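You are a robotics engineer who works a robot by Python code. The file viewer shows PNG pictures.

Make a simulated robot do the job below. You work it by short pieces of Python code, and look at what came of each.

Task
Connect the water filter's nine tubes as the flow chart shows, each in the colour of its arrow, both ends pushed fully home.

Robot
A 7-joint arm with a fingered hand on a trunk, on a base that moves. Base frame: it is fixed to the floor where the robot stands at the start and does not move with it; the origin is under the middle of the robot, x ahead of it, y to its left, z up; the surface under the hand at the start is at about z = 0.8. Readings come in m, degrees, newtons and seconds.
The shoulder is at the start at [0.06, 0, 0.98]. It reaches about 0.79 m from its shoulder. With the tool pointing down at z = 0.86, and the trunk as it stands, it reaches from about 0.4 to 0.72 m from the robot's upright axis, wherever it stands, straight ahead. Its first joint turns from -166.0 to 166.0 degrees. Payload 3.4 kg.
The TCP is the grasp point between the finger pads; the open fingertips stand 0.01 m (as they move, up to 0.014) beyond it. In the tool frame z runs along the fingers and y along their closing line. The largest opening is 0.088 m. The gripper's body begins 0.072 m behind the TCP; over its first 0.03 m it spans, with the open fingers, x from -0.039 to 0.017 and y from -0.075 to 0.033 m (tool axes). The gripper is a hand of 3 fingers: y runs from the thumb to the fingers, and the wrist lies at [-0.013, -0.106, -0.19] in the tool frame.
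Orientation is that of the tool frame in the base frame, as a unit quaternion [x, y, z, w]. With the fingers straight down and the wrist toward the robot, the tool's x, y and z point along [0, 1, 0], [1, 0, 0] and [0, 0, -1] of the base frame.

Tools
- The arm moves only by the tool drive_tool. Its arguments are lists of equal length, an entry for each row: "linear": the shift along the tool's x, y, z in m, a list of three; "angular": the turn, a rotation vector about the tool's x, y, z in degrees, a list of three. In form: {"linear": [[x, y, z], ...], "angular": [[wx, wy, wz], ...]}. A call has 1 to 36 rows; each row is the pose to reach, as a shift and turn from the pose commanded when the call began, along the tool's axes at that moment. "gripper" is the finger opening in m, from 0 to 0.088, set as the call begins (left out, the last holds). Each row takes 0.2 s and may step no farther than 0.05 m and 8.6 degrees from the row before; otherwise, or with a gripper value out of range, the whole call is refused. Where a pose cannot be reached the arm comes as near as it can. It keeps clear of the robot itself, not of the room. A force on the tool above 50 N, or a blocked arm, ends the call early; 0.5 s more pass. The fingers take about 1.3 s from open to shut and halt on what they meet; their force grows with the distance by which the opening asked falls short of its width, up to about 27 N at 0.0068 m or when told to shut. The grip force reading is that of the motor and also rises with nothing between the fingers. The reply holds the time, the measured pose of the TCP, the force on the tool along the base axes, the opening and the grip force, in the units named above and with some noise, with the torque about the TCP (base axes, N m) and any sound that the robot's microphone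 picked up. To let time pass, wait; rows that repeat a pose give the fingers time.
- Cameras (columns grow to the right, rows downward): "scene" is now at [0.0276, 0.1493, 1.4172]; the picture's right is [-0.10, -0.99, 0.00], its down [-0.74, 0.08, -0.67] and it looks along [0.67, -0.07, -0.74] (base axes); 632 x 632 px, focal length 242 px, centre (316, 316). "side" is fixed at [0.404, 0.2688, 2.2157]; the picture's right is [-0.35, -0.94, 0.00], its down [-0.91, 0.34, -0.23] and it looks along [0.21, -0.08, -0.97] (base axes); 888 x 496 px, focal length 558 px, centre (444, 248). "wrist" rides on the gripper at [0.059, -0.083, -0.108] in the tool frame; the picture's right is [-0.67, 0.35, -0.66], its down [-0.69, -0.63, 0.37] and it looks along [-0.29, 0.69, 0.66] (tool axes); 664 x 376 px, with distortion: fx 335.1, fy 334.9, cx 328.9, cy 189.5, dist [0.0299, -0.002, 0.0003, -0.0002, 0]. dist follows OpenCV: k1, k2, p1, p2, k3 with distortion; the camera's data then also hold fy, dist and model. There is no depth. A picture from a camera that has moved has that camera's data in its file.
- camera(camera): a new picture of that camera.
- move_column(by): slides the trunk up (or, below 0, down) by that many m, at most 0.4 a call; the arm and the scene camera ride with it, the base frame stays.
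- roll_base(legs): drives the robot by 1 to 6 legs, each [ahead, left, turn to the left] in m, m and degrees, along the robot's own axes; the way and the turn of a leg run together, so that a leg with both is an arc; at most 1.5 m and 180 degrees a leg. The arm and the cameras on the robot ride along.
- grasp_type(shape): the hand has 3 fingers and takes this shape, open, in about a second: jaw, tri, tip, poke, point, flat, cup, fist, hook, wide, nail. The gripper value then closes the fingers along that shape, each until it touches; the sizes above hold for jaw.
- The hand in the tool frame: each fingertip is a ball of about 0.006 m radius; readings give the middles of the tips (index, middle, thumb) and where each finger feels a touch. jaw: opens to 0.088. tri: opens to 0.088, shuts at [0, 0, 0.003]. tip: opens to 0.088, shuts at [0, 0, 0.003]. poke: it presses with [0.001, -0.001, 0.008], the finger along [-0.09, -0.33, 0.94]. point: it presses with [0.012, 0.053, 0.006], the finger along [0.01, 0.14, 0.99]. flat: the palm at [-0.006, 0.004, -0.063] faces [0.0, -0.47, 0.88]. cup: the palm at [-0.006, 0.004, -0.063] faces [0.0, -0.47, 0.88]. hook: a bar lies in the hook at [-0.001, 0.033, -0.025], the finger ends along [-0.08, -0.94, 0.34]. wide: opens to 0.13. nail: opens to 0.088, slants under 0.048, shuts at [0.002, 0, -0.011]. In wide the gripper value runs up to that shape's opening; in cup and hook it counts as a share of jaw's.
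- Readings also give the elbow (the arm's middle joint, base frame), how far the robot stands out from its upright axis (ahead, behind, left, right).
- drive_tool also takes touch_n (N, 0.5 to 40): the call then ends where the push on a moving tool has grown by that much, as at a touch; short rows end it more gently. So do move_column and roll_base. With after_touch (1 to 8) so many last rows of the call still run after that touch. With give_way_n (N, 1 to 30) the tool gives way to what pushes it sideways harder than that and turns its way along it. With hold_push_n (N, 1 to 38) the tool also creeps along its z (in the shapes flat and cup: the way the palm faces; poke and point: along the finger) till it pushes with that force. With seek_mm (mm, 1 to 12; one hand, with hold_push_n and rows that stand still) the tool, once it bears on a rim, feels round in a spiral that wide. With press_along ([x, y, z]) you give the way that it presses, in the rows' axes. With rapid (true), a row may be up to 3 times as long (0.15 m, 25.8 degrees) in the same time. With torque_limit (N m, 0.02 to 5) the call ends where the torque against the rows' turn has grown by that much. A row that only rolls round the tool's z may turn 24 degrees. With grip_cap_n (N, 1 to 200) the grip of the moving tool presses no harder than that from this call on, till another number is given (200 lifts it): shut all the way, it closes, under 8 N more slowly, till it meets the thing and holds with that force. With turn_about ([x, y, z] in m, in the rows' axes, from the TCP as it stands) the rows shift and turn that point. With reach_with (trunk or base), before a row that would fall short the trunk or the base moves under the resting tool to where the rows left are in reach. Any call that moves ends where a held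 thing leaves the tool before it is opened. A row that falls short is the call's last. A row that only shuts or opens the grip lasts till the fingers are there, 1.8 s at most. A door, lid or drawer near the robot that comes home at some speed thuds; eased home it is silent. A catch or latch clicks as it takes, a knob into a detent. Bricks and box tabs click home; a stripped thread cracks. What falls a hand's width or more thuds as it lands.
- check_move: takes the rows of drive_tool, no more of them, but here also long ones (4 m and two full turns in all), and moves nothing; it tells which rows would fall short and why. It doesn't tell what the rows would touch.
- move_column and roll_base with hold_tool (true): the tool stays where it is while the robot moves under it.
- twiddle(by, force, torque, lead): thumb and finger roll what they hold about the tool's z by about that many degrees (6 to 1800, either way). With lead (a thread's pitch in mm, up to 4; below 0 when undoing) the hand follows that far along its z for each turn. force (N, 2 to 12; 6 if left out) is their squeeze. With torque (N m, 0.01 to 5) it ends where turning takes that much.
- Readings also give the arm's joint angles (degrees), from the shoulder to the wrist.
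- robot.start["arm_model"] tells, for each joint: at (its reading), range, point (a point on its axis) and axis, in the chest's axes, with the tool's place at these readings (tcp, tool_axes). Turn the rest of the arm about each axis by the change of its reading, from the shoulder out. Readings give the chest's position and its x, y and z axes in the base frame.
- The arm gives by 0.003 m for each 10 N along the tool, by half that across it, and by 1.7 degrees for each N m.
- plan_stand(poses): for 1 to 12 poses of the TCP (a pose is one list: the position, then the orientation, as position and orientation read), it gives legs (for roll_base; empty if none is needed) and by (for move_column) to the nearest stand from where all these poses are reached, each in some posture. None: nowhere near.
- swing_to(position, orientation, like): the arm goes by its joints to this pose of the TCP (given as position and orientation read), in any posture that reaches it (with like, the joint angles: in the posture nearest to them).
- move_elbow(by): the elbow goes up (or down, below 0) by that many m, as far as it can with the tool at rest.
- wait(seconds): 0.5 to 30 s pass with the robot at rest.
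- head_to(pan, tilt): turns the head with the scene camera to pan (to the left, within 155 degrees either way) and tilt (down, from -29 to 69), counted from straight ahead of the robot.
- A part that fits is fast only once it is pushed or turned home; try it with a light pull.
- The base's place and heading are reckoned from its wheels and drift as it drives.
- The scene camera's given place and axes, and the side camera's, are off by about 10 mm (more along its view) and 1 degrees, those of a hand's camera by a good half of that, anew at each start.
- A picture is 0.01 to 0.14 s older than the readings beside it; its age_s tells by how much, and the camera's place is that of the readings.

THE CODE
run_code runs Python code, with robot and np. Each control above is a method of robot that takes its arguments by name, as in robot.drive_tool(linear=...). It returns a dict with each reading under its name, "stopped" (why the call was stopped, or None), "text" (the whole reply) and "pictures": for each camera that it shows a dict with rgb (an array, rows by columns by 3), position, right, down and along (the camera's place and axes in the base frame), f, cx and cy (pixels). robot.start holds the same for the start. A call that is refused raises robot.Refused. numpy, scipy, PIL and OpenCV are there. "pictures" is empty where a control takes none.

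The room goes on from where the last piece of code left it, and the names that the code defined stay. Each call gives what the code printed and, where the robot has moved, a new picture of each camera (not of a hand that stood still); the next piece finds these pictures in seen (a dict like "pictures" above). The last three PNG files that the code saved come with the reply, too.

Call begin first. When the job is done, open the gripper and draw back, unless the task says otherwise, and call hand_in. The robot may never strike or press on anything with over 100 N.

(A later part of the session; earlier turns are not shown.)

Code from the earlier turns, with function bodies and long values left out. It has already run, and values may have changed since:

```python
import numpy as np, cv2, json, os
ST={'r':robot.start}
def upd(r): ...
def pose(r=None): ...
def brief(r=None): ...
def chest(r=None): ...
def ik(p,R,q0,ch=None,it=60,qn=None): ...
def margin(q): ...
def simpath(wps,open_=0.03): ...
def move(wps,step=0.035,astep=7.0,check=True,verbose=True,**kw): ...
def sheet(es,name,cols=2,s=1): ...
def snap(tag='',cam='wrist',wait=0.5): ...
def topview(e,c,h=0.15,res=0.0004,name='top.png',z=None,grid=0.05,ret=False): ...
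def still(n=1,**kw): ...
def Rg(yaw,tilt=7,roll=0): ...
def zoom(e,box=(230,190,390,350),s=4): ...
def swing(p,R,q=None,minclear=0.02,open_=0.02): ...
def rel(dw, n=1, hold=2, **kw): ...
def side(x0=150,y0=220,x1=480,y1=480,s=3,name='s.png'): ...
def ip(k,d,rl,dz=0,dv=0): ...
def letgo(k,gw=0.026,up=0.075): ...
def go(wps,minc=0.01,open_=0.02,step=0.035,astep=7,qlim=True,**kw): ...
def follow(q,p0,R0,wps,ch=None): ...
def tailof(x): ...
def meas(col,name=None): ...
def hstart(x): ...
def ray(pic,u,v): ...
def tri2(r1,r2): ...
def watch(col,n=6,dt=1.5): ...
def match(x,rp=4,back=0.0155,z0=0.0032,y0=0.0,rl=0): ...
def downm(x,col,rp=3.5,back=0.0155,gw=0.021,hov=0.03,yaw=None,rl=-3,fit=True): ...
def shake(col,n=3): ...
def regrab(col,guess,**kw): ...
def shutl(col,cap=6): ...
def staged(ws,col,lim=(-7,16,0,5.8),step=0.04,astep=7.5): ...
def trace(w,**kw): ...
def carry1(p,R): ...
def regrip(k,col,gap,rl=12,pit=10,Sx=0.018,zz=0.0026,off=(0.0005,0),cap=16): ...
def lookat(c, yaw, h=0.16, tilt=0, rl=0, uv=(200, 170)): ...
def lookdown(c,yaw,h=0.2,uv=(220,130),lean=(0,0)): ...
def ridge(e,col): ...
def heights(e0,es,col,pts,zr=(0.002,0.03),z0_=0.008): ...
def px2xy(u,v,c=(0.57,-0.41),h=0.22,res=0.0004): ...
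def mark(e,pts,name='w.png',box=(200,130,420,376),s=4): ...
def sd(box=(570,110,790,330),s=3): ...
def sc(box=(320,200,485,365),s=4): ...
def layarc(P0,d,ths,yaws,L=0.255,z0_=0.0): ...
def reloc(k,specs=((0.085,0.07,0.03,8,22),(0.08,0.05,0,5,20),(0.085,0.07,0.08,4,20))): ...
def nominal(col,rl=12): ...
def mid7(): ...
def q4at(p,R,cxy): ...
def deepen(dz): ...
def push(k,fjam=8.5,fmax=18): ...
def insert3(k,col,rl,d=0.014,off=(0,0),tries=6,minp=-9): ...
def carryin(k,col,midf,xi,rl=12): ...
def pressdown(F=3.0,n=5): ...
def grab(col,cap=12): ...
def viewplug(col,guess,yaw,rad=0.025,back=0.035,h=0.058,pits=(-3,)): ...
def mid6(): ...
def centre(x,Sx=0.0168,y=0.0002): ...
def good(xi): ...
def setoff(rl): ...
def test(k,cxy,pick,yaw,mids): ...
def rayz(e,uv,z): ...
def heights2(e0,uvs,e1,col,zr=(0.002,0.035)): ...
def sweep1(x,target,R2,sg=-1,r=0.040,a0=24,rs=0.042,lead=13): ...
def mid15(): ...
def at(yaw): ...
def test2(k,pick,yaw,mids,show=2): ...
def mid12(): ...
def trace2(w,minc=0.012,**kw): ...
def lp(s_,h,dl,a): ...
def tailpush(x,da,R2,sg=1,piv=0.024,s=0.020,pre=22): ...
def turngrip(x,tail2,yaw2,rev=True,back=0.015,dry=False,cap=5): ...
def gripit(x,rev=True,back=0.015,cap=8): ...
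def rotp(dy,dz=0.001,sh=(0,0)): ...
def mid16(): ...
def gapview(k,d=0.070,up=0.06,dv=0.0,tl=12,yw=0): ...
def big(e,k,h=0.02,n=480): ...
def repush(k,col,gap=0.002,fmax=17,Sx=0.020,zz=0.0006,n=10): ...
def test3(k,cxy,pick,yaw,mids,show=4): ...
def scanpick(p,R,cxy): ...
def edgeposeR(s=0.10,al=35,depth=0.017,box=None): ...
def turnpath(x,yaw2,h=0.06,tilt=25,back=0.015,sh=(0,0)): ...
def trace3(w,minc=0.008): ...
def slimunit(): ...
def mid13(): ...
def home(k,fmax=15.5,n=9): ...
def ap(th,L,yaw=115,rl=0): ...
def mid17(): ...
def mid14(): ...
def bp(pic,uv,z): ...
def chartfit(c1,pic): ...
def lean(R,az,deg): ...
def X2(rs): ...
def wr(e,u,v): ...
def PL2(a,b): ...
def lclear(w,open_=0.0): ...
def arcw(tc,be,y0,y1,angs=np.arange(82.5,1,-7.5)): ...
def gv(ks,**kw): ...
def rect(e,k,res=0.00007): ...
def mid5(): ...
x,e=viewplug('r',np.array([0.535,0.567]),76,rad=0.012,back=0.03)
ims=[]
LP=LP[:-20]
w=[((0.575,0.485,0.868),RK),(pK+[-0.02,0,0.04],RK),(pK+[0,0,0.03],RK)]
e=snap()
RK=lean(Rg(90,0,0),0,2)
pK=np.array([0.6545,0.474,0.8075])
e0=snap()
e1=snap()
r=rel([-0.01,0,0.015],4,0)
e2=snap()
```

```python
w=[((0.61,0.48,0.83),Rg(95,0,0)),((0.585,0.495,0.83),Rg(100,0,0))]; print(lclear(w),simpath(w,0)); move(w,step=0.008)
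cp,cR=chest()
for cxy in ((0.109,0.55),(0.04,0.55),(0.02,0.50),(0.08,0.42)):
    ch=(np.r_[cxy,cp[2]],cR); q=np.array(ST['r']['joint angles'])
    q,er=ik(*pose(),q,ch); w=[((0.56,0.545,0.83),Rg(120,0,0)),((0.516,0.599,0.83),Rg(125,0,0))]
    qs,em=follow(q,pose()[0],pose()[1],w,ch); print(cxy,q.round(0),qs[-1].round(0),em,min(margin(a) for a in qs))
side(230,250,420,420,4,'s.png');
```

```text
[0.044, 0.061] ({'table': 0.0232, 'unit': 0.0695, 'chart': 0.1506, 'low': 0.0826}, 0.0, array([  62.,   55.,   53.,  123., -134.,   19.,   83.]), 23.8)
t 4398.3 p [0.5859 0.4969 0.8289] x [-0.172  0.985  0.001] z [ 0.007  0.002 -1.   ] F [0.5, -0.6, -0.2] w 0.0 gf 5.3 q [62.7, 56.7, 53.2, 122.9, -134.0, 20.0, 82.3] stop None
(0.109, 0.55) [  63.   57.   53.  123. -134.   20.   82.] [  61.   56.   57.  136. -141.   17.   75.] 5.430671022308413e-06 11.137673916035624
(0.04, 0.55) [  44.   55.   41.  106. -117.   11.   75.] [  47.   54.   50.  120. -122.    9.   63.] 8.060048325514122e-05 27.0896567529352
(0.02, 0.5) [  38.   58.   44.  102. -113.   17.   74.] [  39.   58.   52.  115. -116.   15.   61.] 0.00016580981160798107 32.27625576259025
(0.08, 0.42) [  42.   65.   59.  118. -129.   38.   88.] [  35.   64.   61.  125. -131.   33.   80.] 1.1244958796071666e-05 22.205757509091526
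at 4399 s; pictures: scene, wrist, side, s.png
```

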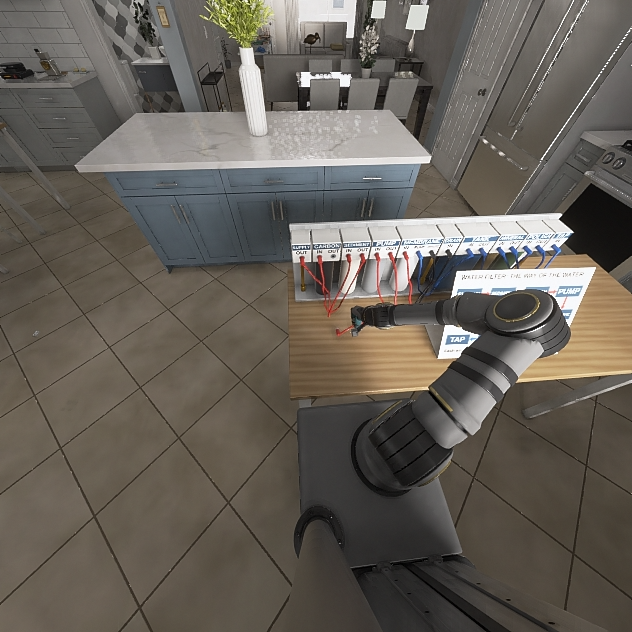

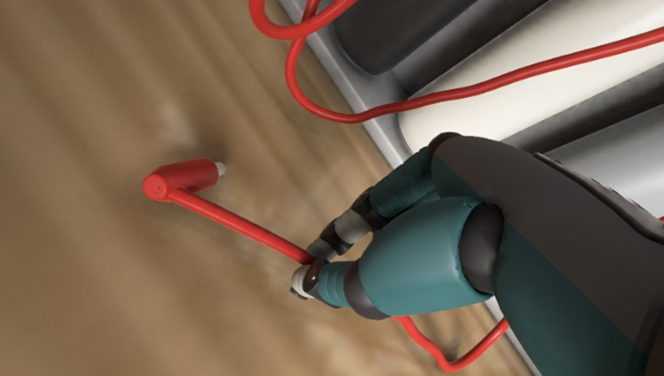

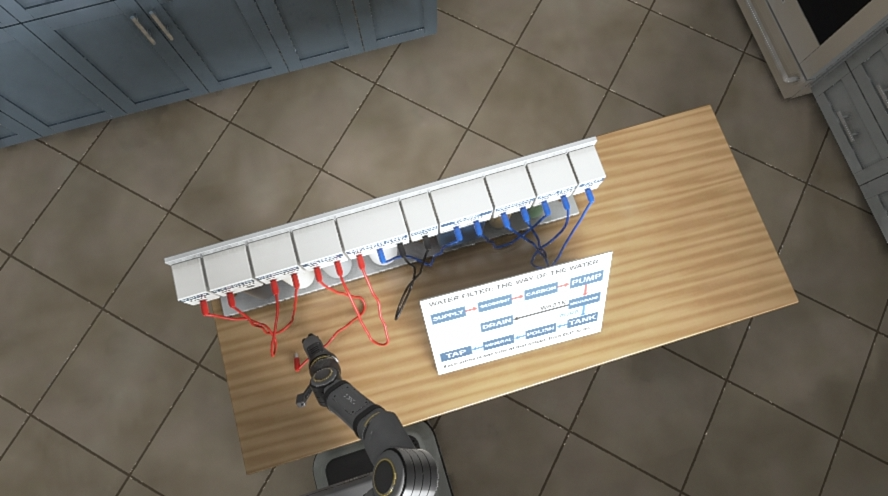

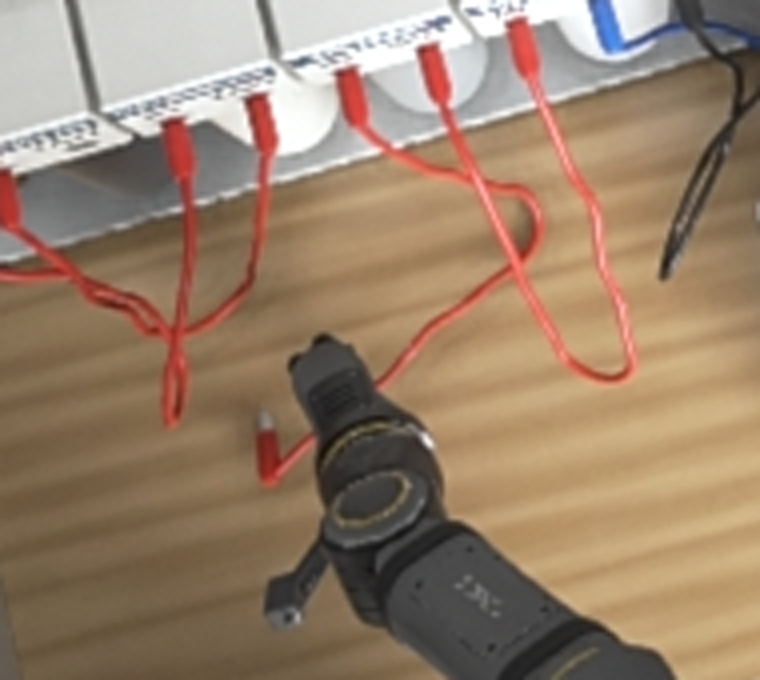

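```python
w=[((0.57,0.515,0.865),Rg(110,0,0)),((0.548,0.56,0.868),Rg(120,0,0)),((0.525,0.595,0.868),Rg(122,0,0)),((0.508,0.618,0.868),Rg(122,0,0))]
print(lclear(w),simpath(w,0)); ims=[];ims2=[]
for a in w:
    r=move([a],step=0.007,astep=4); ims.append(snap()); ims2.append(sd((220,250,400,430),3))
sheet(ims,'a.png',2); sheet(ims2,'b.png',4)
```

```text
[0.041, 0.033, 0.056, 0.079] ({'table': 0.0419, 'unit': 0.1184, 'chart': 0.1744, 'low': 0.1316}, 0.0001, array([  63.,   47.,   65.,  141., -133.,   19.,   79.]), 5.9)
t 4400.6 p [0.5692 0.5148 0.8656] x [-0.339  0.941  0.003] z [-0.     0.003 -1.   ] F [0.0, 0.2, -0.5] w 0.0 gf 5.3 q [61.1, 43.2, 51.7, 126.9, -126.6, 6.8, 76.6] stop None
t 4403.4 p [0.5485 0.5582 0.8698] x [-0.502  0.865 -0.   ] z [-0.004 -0.002 -1.   ] F [-0.1, 0.0, 0.4] w 0.0 gf 4.7 q [58.7, 41.0, 53.6, 130.7, -127.0, 4.1, 73.2] stop None
t 4405.8 p [0.524  0.5957 0.8668] x [-0.528  0.849  0.003] z [-0.001  0.003 -1.   ] F [0.0, 0.3, -0.1] w 0.0 gf 5.2 q [61.5, 44.9, 60.9, 136.6, -130.9, 12.3, 76.4] stop None
t 4407.9 p [0.5081 0.6175 0.8669] x [-0.528  0.849  0.003] z [-0.003  0.002 -1.   ] F [-1.3, -0.1, 0.4] w 0.0 gf 4.5 q [62.1, 47.6, 64.9, 140.4, -132.2, 18.6, 78.7] stop None
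at 4408 s; pictures: scene, wrist, side, a.png
```

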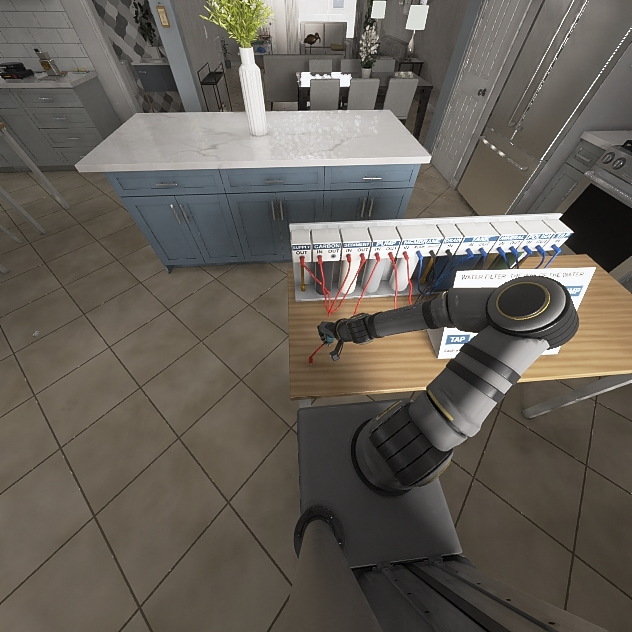

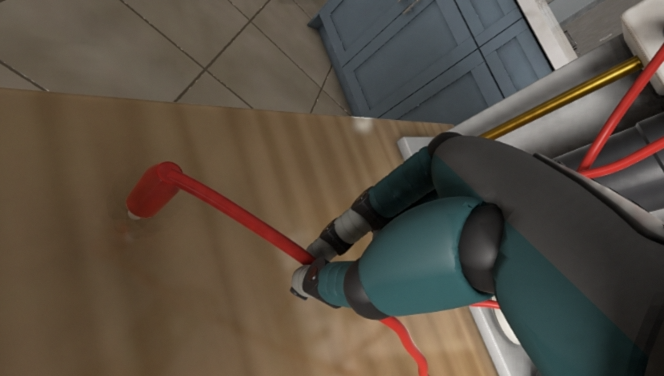

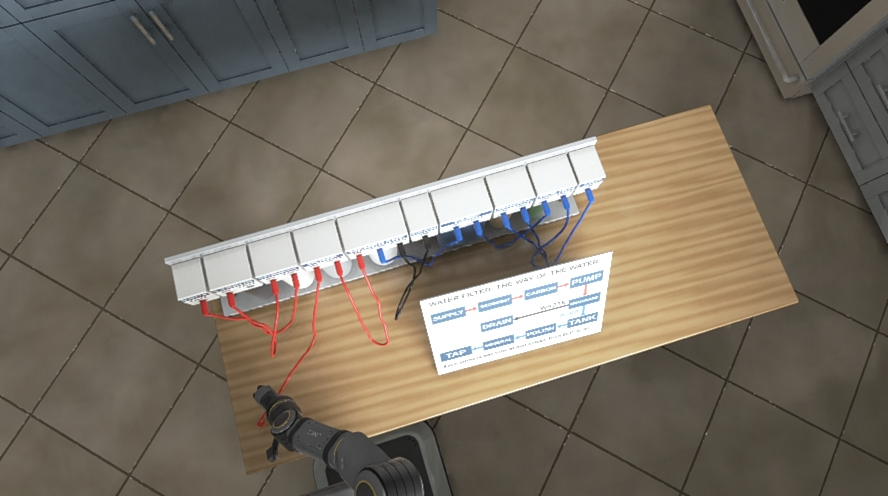

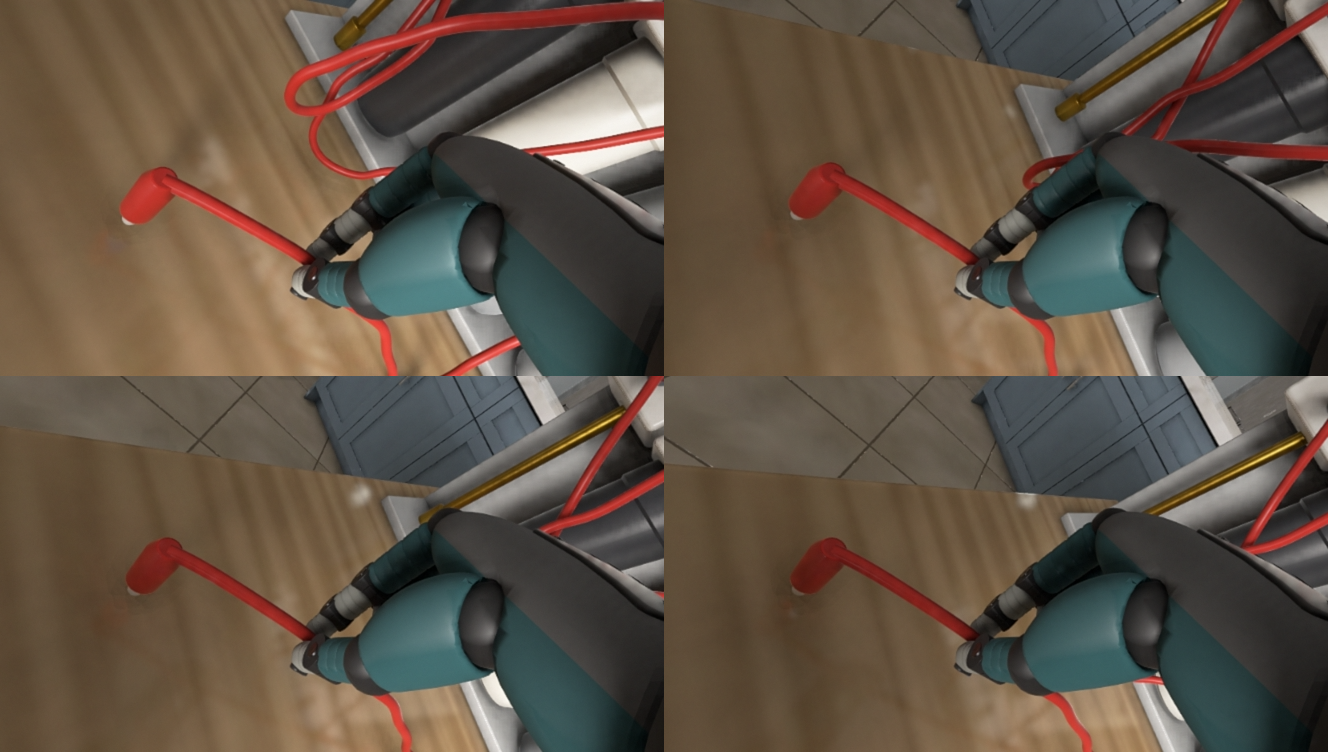

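```python
w=[((0.53,0.59,0.875),Rg(120,0,0)),((0.555,0.555,0.875),Rg(113,0,0)),((0.572,0.537,0.872),Rg(108,0,0))]
print(lclear(w),simpath(w,0)); move(w,step=0.007,astep=4); e=snap(wait=1); ims=[zoom(e,(60,80,340,280),1.5)]
pa=np.array([0.572,0.537]);pb=np.array([0.558,0.507])
for t,z_ in ((0.05,0.862),(0.35,0.853),(0.62,0.842),(0.85,0.828),(1.0,0.8125)):
    move([(np.r_[pa*(1-t)+pb*t,z_],Rg(108+14*t,0,0))],step=0.004,astep=2,verbose=False); e=snap(); ims.append(zoom(e,(60,80,340,280),1.5))
sheet(ims,'a.png',3); brief(); topview(e,(0.535,0.555),h=0.07,res=0.00025,name='b.png',grid=0.02)
```

```text
[0.051, 0.03, 0.022] ({'table': 0.0659, 'unit': 0.1256, 'chart': 0.2055, 'low': 0.1388}, 0.0, array([  60.,   43.,   56.,  129., -124.,   12.,   78.]), 8.0)
t 4412.4 p [0.5715 0.5369 0.8727] x [-0.316  0.949 -0.002] z [ 0.002 -0.001 -1.   ] F [0.6, -0.8, 0.0] w 0.0 gf 4.6 q [59.5, 43.0, 55.2, 128.1, -123.4, 11.6, 77.9] stop None
t 4422.4 p [0.5575 0.5088 0.813 ] x [-0.528  0.849  0.002] z [-0.002  0.001 -1.   ] F [-0.7, -0.4, 0.2] w 0.0 gf 5.2 q [60.3, 54.1, 45.5, 121.9, -133.7, 1.6, 64.6] stop None
at 4422 s; pictures: scene, wrist, side, a.png, b.png
```

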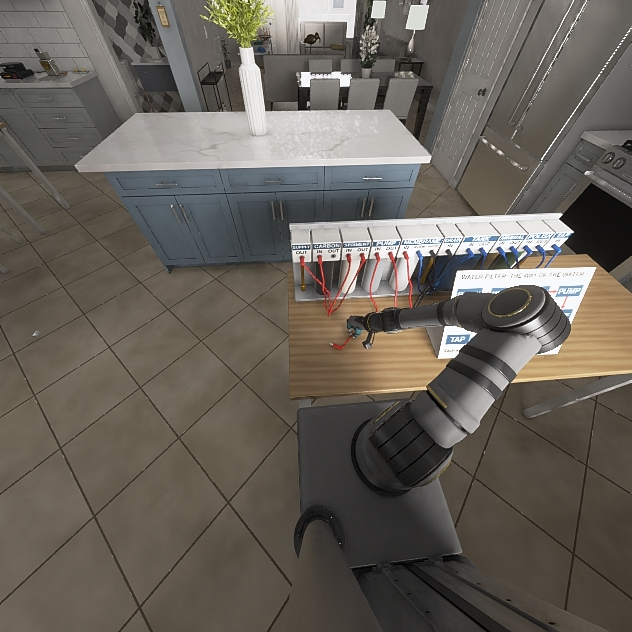

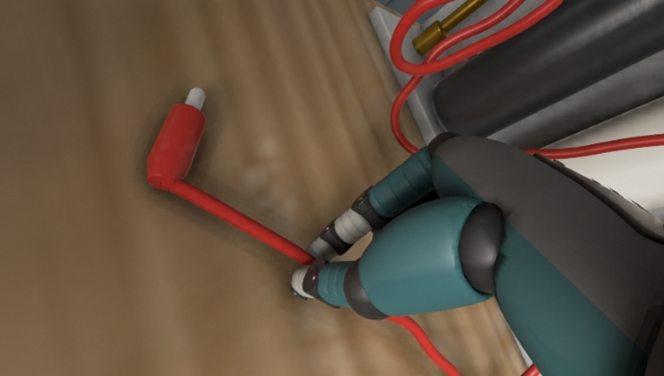

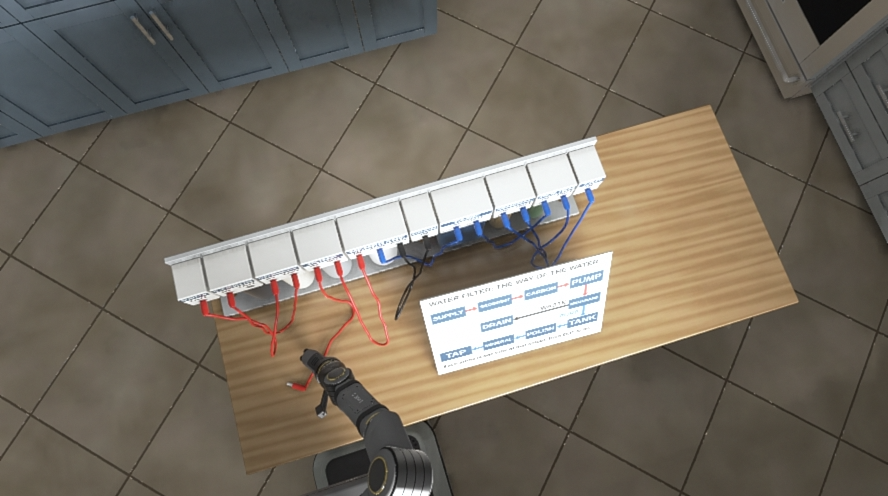

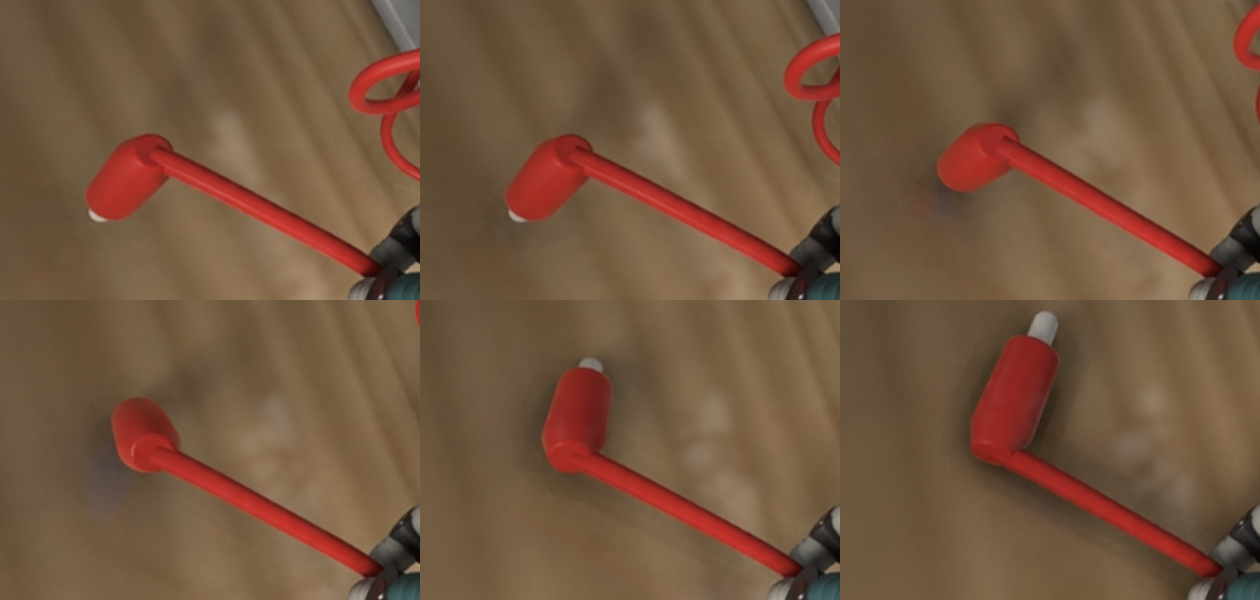

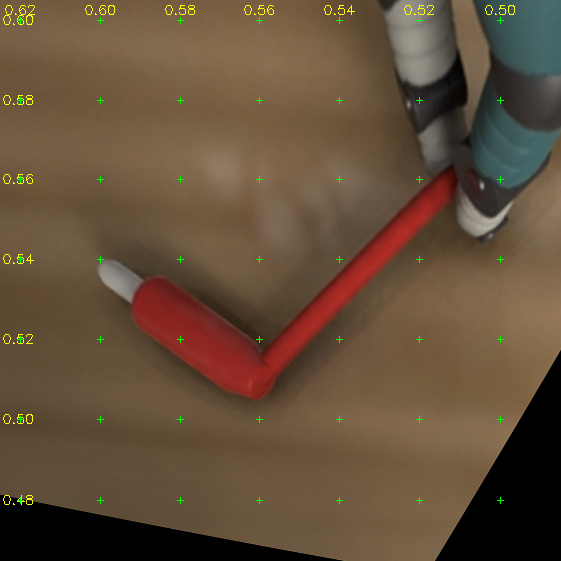

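```python
tv=lambda e:topview(e,(0.535,0.555),h=0.06,res=0.0003,ret=True,grid=0.02)
still(3,gripper=0.008); ims=[tv(snap())]; still(2,gripper=0.018); ims.append(tv(snap(wait=1)))
p,R=pose(); move([(p+[0,0,0.03],R)],step=0.01,verbose=False); ims.append(tv(snap())); ims.append(tv(snap(wait=2)))
sheet(ims,'a.png',4); brief()
```

```text
t 4429.7 p [0.5566 0.5082 0.8438] x [-0.528  0.849  0.002] z [-0.002  0.001 -1.   ] F [0.0, 0.2, 0.0] w 0.0172 gf 0.1 q [59.0, 45.4, 44.8, 124.0, -130.0, -3.3, 66.7] stop None
at 4430 s; pictures: scene, wrist, side, a.png
```

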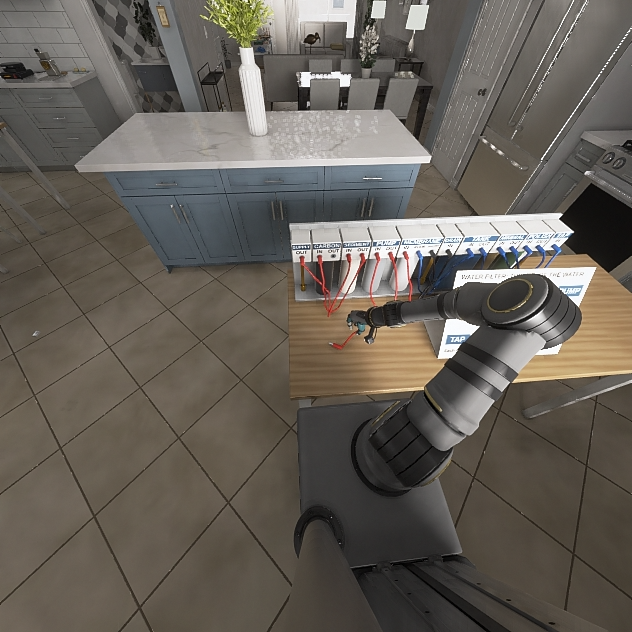

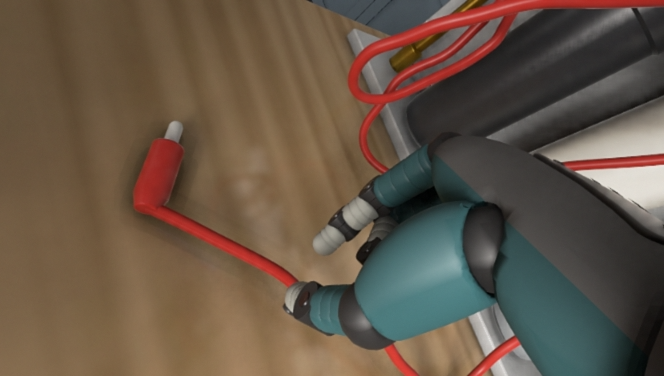

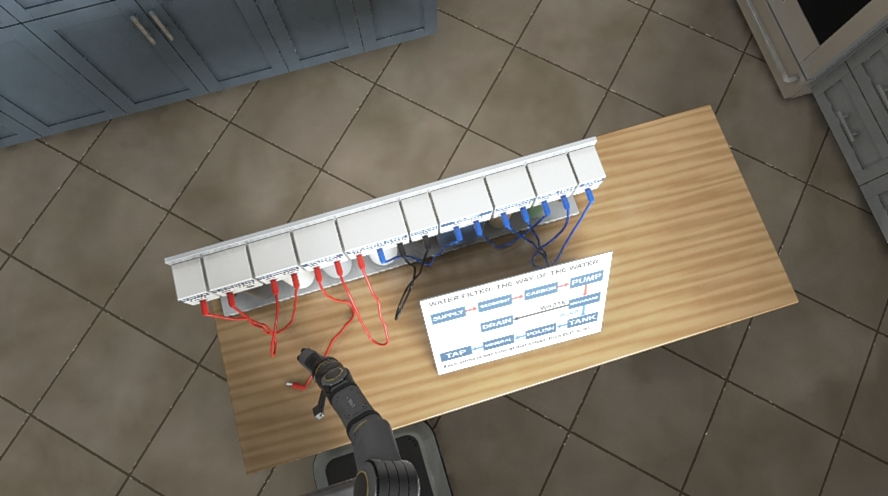

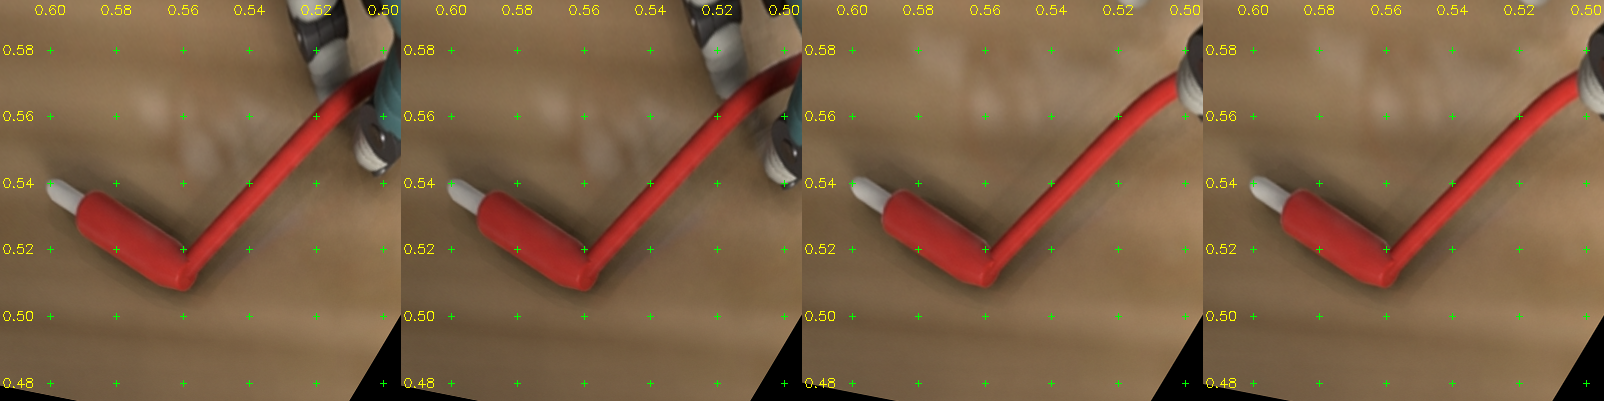

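```python
w=[((0.535,0.50,0.93),Rg(105,0,0)),((0.53,0.50,1.04),Rg(70,2,0)),((0.55,0.52,1.12),Rg(30,6,0))]; print(lclear(w),simpath(w,0.02)); go(w,qlim=False); brief()
upd(robot.grasp_type(shape='jaw')); still(4,gripper=0.02)
p=np.array([0.60,0.55,1.15]);R=Rg(-3,8,4); swing(p,R,q=ik(p,R,[5,15,15,80,-40,88,105])[0])
nominal('r')
def mid2(): return [((0.524,0.57,0.86),Rg(54,4,0)),((0.535,0.555,0.955),Rg(40,4,0)),((0.585,0.555,1.055),Rg(15,4,6)),ip(2,0.04,12,0.014,0.0)]
print(lclear(mid2()+[ip(2,0.014,12),ip(2,-0.016,12)],0.01))
go([ip(2,0.04,12,0.05)],minc=0.004,qlim=False); trace3(mid2()[::-1])
x,e=viewplug('r',np.array([0.532,0.588]),56,rad=0.012,back=0.03); print(x,tailof(x)); brief()
```

```text
[0.08, 0.122, 0.152] ({'table': 0.0603, 'unit': 0.1418, 'chart': 0.1647, 'low': 0.155}, 0.0605, array([ 109.,  -82.,   54.,  123., -104.,  -81.,  170.]), 2.0)
UNSAFE ({'table': 0.0603, 'unit': 0.1418, 'chart': 0.1647, 'low': 0.155}, 0.0605, array([ 109.,  -82.,   54.,  123., -104.,  -81.,  170.]), 2.0)
Traceback (most recent call last):
  File "code614", line 1, in <module>
    w=[((0.535,0.50,0.93),Rg(105,0,0)),((0.53,0.50,1.04),Rg(70,2,0)),((0.55,0.52,1.12),Rg(30,6,0))]; print(lclear(w),simpath(w,0.02)); go(w,qlim=False); brief()
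                                                                                                                                       ~~^^^^^^^^^^^^^^
  File "code177", line 2, in go
    safe(wps,minc,open_,qlim);r=move(wps,step=step,astep=astep,verbose=False,**kw);assert not r['stopped'],r['stopped'];return r
    ~~~~^^^^^^^^^^^^^^^^^^^^^
  File "code100", line 5, in safe
    assert ok
           ^^
AssertionError
at 4430 s; pictures: none, as the robot has not moved
```

```python
w=[((0.545,0.515,0.86),Rg(100,1,0)),((0.535,0.53,0.875),Rg(65,3,0)),((0.535,0.53,0.96),Rg(45,4,0)),((0.56,0.53,1.10),Rg(15,6,0))]; print(lclear(w),simpath(w,0.02)); go(w,qlim=False); brief()
upd(robot.grasp_type(shape='jaw')); still(4,gripper=0.02)
p=np.array([0.60,0.55,1.15]);R=Rg(-3,8,4); swing(p,R,q=ik(p,R,[5,15,15,80,-40,88,105])[0])
nominal('r')
def mid2(): return [((0.524,0.57,0.86),Rg(54,4,0)),((0.535,0.555,0.955),Rg(40,4,0)),((0.585,0.555,1.055),Rg(15,4,6)),ip(2,0.04,12,0.014,0.0)]
print(lclear(mid2()+[ip(2,0.014,12),ip(2,-0.016,12)],0.01))
go([ip(2,0.04,12,0.05)],minc=0.004,qlim=False); trace3(mid2()[::-1])
x,e=viewplug('r',np.array([0.532,0.588]),56,rad=0.012,back=0.03); print(x,tailof(x)); brief()
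```

```text
[0.06, 0.069, 0.082, 0.131] ({'table': 0.0428, 'unit': 0.1394, 'chart': 0.1648, 'low': 0.1526}, 0.0001, array([ 61.,  42., 101., 110., -76.,  98., 125.]), 6.9)
t 4433.9 p [0.5602 0.5318 1.0989] x [0.96  0.255 0.113] z [ 0.109  0.028 -0.994] F [0.1, -0.8, 0.2] w 0.0172 gf 0.1 q [61.3, 38.6, 98.9, 110.5, -73.2, 94.7, 124.7] stop None
t 4439.9 p [0.599  0.5507 1.1509] x [ 0.988 -0.06   0.14 ] z [ 0.143  0.058 -0.988] F [-0.9, 0.0, 1.0] w 0.022 gf 0.1 q [0.1, 14.7, 20.3, 84.4, -38.6, 88.1, 116.4] stop None
[0.066, 0.071, 0.08, 0.032, 0.024, 0.028]
[0.669 0.563 1.04 ] [-0.6, 35.6, 18.3, 72.6, -36.0, 79.9, 118.2] {'table': 0.23, 'unit': 0.0612, 'chart': 0.2818, 'low': 0.0852} t 4441.8
[0.585 0.555 1.055] [2.8, 11.4, 20.4, 104.9, -38.7, 65.6, 107.5] {'table': 0.249, 'unit': 0.1333, 'chart': 0.2661, 'low': 0.1623} t 4443.0
[0.535 0.555 0.955] [0.3, 7.9, 18.5, 134.2, -66.8, 37.2, 120.9] {'table': 0.1477, 'unit': 0.169, 'chart': 0.2689, 'low': 0.1823} t 4444.4
[0.524 0.57  0.86 ] [-2.1, 23.8, 14.0, 139.3, -111.4, 31.5, 155.1] {'table': 0.0552, 'unit': 0.1776, 'chart': 0.2791, 'low': 0.1908} t 4445.5
[ 1.8342  0.53    0.585  54.    ]
  [ 0.5297  0.5856  0.8077 56.9142  0.7091] -> [ 0.5298  0.5853  0.8075 56.8806  1.2816] res 0.20 w 0.88 c 16.8 low 0.1
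in hand S [21.   0.2 54. ] yaw -0.5 pitch 4.0
[ 0.5298  0.5853  0.8075 56.8806  1.2816] [0.5112 0.5568 0.8068]
t 4446.8 p [0.5158 0.5636 0.8601] x [0.552 0.829 0.092] z [ 0.049  0.078 -0.996] F [0.4, 1.1, 0.0] w 0.0221 gf 0.0 q [0.1, 23.3, 14.3, 141.9, -121.1, 30.8, 161.4] stop None
at 4447 s; pictures: scene, wrist, side, fit.png
```

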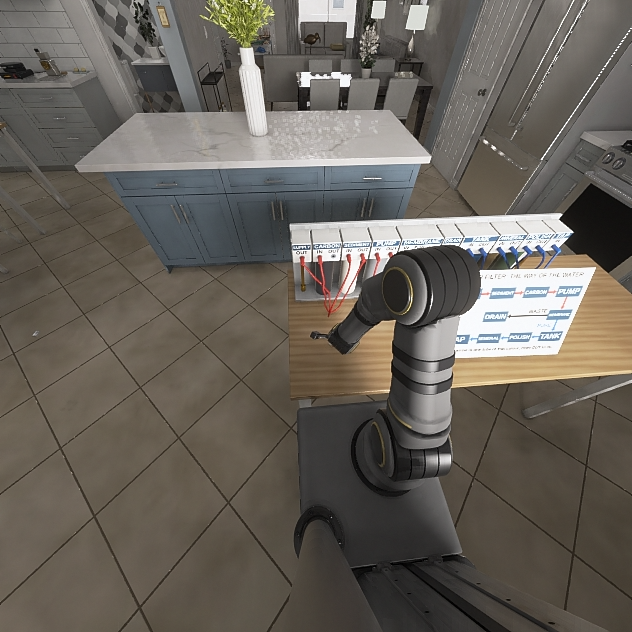

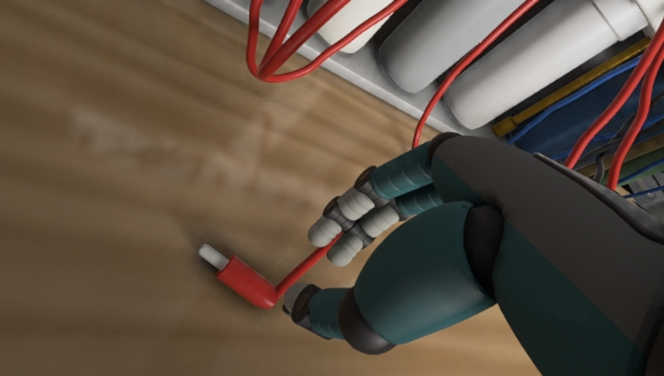

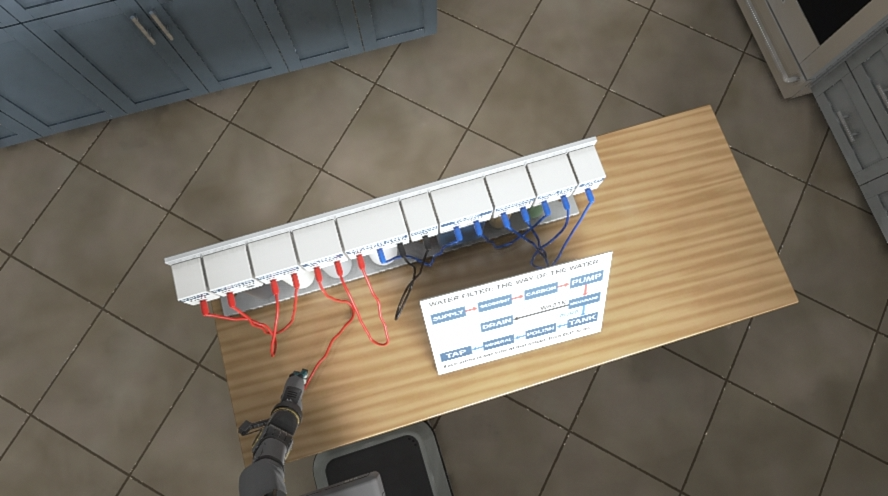

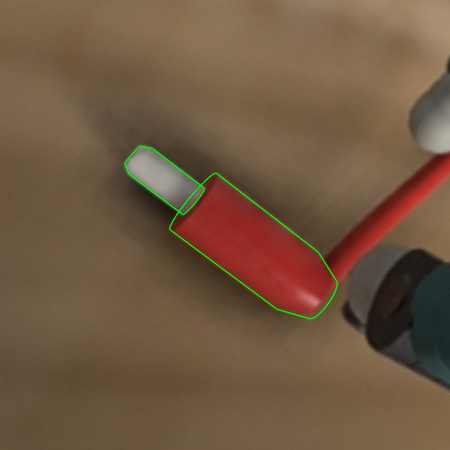

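```python
r=upd(robot.move_elbow(by=-0.02)); print(r['joint angles'])
assert 18<r['joint angles'][2]<50
s=simpath(mid2()+[ip(2,-0.016,12)],0.01); print(s); assert s[1]<0.002
x=downm(x,'r',rp=5.5,rl=-1.5,gw=0.020,back=0.0162); centre(x); pressdown(3.0); xi=grab('r'); print(xi,good(xi))
if good(xi): res2=carryin(2,'r',mid2,xi)
```

```text
[30.8, 31.5, 44.2, 141.8, -119.6, 43.1, 149.5]
({'table': 0.0544, 'unit': 0.0043, 'chart': 0.2709, 'low': 0.0328}, 0.0001, array([  6.,  58.,  43.,  46., -59.,  93., 117.]), 8.4)
down z 0.8106 q [25.4, 46.2, 38.2, 137.4, -131.4, 52.8, 156.7] touch [[0.0046, 0.0098, 0.003], [-0.0134, 0.0126, 0.0085], [0.0003, -0.0048, 0.0021]]
  [ 0.5333  0.5849  0.8069 58.7074  5.162 ] -> [ 0.5326  0.5853  0.8078 55.0489  2.3912] res 0.23 w 0.82 c 16.8 low -0.2
in hand S [17.   0.8  4. ] yaw 1.8 pitch 3.2
pressed 2.4 z 0.8097 [None, [-0.0127, 0.0152, 0.0103], None]
press [1.01, 0.85, 3.06] [[0.0048, 0.0068, 0.0035], [-0.0113, 0.0067, 0.0046], [0.0008, -0.0076, 0.0025]]
  ih tip [31.1  0.7  5.6] yaw 3.4 pitch 4.3 z0 3.3 Sx 16.2 ty 5.6 y0 -1.2 zt 2.6 res 0.29 w 0.81
z0 3.28
[ 0.0162 -0.0002  0.0045  3.4494  4.3222] True
4461.8 [16.7, 41.5, 46.0, 73.5, -53.9, 85.0, 121.7] [[0.0041, 0.0059, 0.0036], [-0.009, 0.0061, 0.0034], [-0.0004, -0.0074, 0.0024]] None
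  t 4462.8 tip [30.4  0.6  9.2] yaw 3.0 pitch 11.1 z0 3.3 Sx 15.7 res 0.25 w 0.91 rate 1.50
  t 4464.6 tip [30.6  0.   8.5] yaw 1.1 pitch 8.5 z0 3.9 Sx 15.8 res 0.21 w 0.93 rate -0.56
  try 0 off [0. 0.] t 4468.5 tip [-0.   2.   0.2] F 1.0 stop
  t 4470.8 tip [30.2  0.2  9.5] yaw 1.4 pitch 10.8 z0 3.8 Sx 15.5 res 0.55 w 0.95 rate 0.13
  try 1 off [1.  1.5] t 4474.7 tip [3.8 2.4 1.7] F -0.2 stop
    on [4.2 2.6 1.6] F 1.8
 tip [4.5 1.1 0.4] F [-4.6 -0.9  0.3] gf 15.6 heard None tx [4.9, -9.4, 0.6] 
 tip [6.  2.  0.9] F [-4.1 -1.2 -0.4] gf 16.1 heard None tx [5.1, -9.2, 0.2] 
 tip [8.  1.9 1. ] F [-4.7 -0.6 -0.2] gf 15.8 heard None tx [5.5, -9.1, -0.1] 
 tip [10.1  1.5  0.8] F [-7.  -1.2 -0.3] gf 16.1 heard None tx [5.3, -8.6, -0.3] 
 tip [10.6  1.1  1.2] F [-10.1  -1.8  -0.5] gf 15.8 heard None tx [5.1, -8.8, -1.5] 
 tip [10.7  1.6  1. ] F [-10.7  -1.8   0.6] gf 15.9 heard None tx [5.6, -8.7, -1.1] 
 tip [12.8  1.4  1.5] F [-13.1  -1.3   0.4] gf 15.9 heard None tx [4.7, -8.9, -1.3] 
 tip [14.3  0.6  0.9] F [-11.9  -0.4  -0.9] gf 15.8 heard None tx [4.0, -9.2, -0.9] 
 tip [14.3  0.6  0.9] F [-11.   -0.5  -1. ] gf 16.5 heard None tx [3.4, -8.8, -0.7] 
 tip [15.7 -0.8  2.2] F [-12.5   0.1  -0.9] gf 16.1 heard snap tx [5.6, -9.2, -1.9] 
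snap
more tip [16.9  1.   1.7] F [-15.6  -0.9  -1.2] gf 15.3 heard None tx [5.4, -8.5, -1.2] 
pull tip [11.1  0.9  1.1] F [4.6 1.  1. ] gf 16.0 heard None tx [3.7, -8.1, 1.8] 
done
at 4492 s; pictures: scene, wrist, side, fit.png, ih.png, a.png
```

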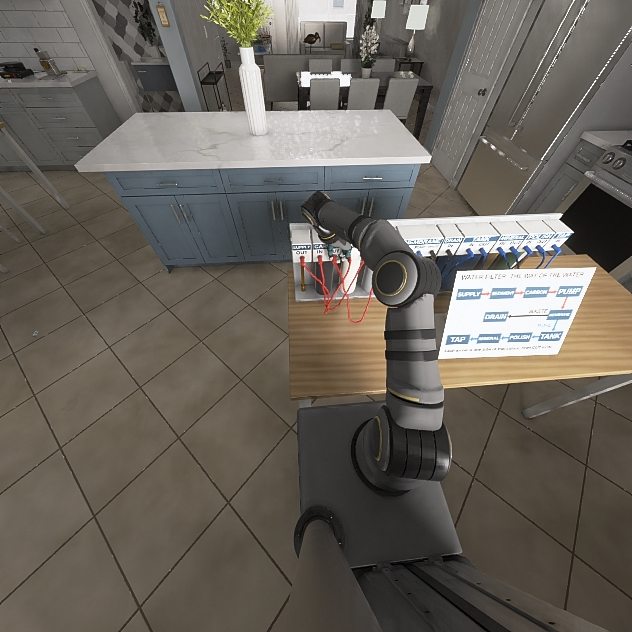

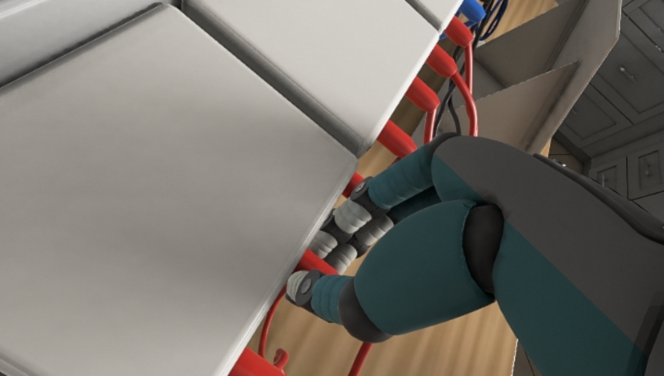

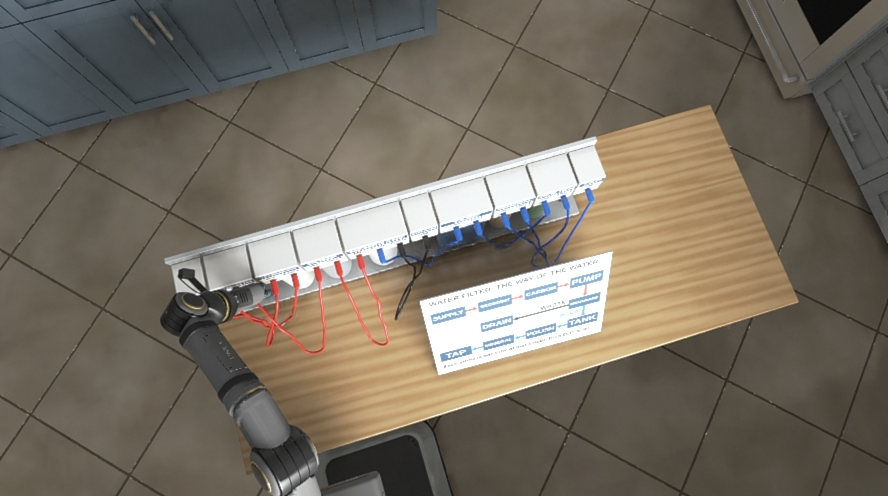

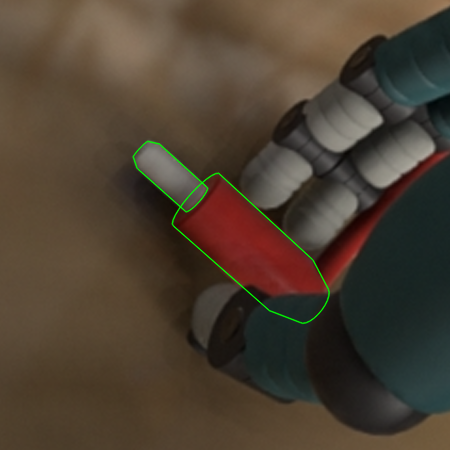

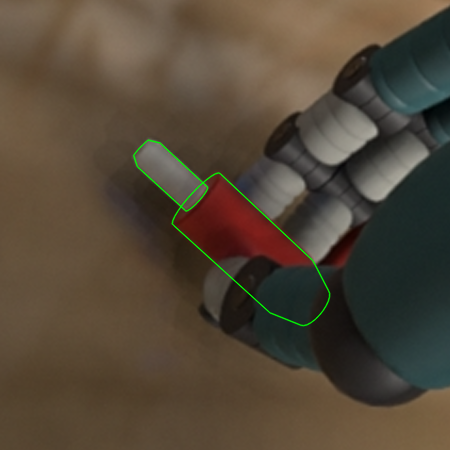

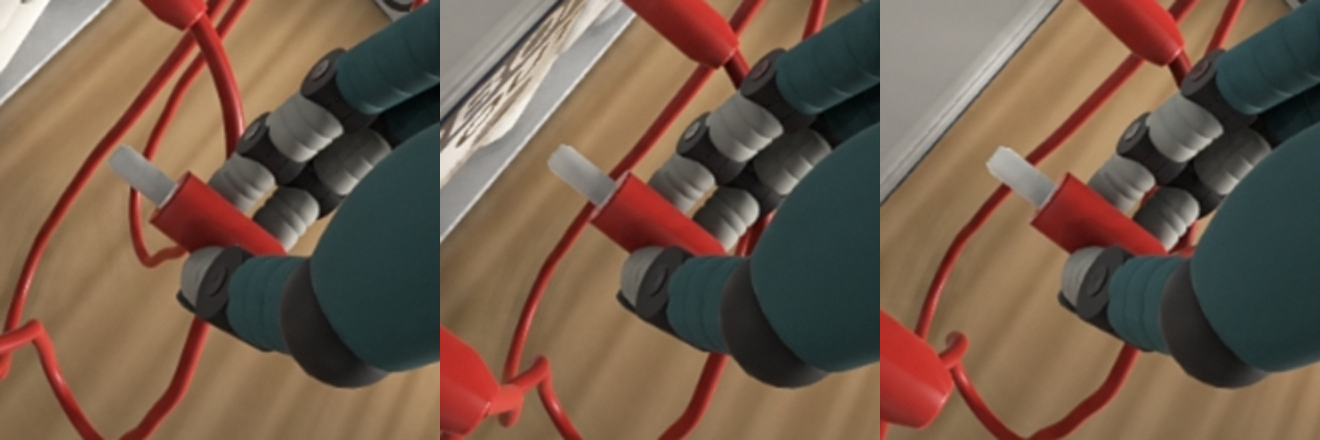

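```python
home(2); letgo(2,gw=0.022,up=0.05)
e=gapview(2,d=0.062,up=0.05,dv=0.012,tl=7); sheet([rect(e,1),rect(e,2),rect(e,3)],'a.png',3); side(190,250,420,420,4,'s.png');
```

```text
tip [13.7  0.5  0.8] F [-1.2 -0.3  1.3] gf 15.5 heard None tx [4.7, -8.2, -0.2] 
 tip [15.   0.1  2.2] F [-6.1 -0.5  0.8] gf 15.8 heard None tx [4.3, -8.7, -0.4] 
 tip [15.4  0.   2.6] F [-7.8 -0.8 -1.3] gf 15.6 heard None tx [3.3, -8.4, -1.9] 
 tip [16.6  0.6  1.2] F [-7.8 -0.1  0.3] gf 15.9 heard None tx [3.0, -8.7, -0.6] 
 tip [17.1  0.4  1.4] F [-9.   0.8 -1. ] gf 16.2 heard None tx [2.7, -8.3, -0.9] 
 tip [16.5 -0.1  1.7] F [-13.3   0.4  -0.1] gf 16.0 heard None tx [5.2, -7.8, -1.1] 
 tip [18.2 -0.7  0.7] F [-14.6  -0.6  -0.1] gf 16.0 heard None tx [2.9, -8.3, -1.4] 
 tip [18.6 -0.7  0.5] F [-15.9  -0.6   1.2] gf 16.1 heard None tx [4.4, -8.6, -1.4] 
 tip [16.8 -0.6  1.9] F [-9.9  0.7  0. ] gf 16.1 heard None tx [3.5, -9.4, -1.4] 
cam to face 0.0171
at 4505 s; pictures: scene, wrist, side, a.png, s.png
```

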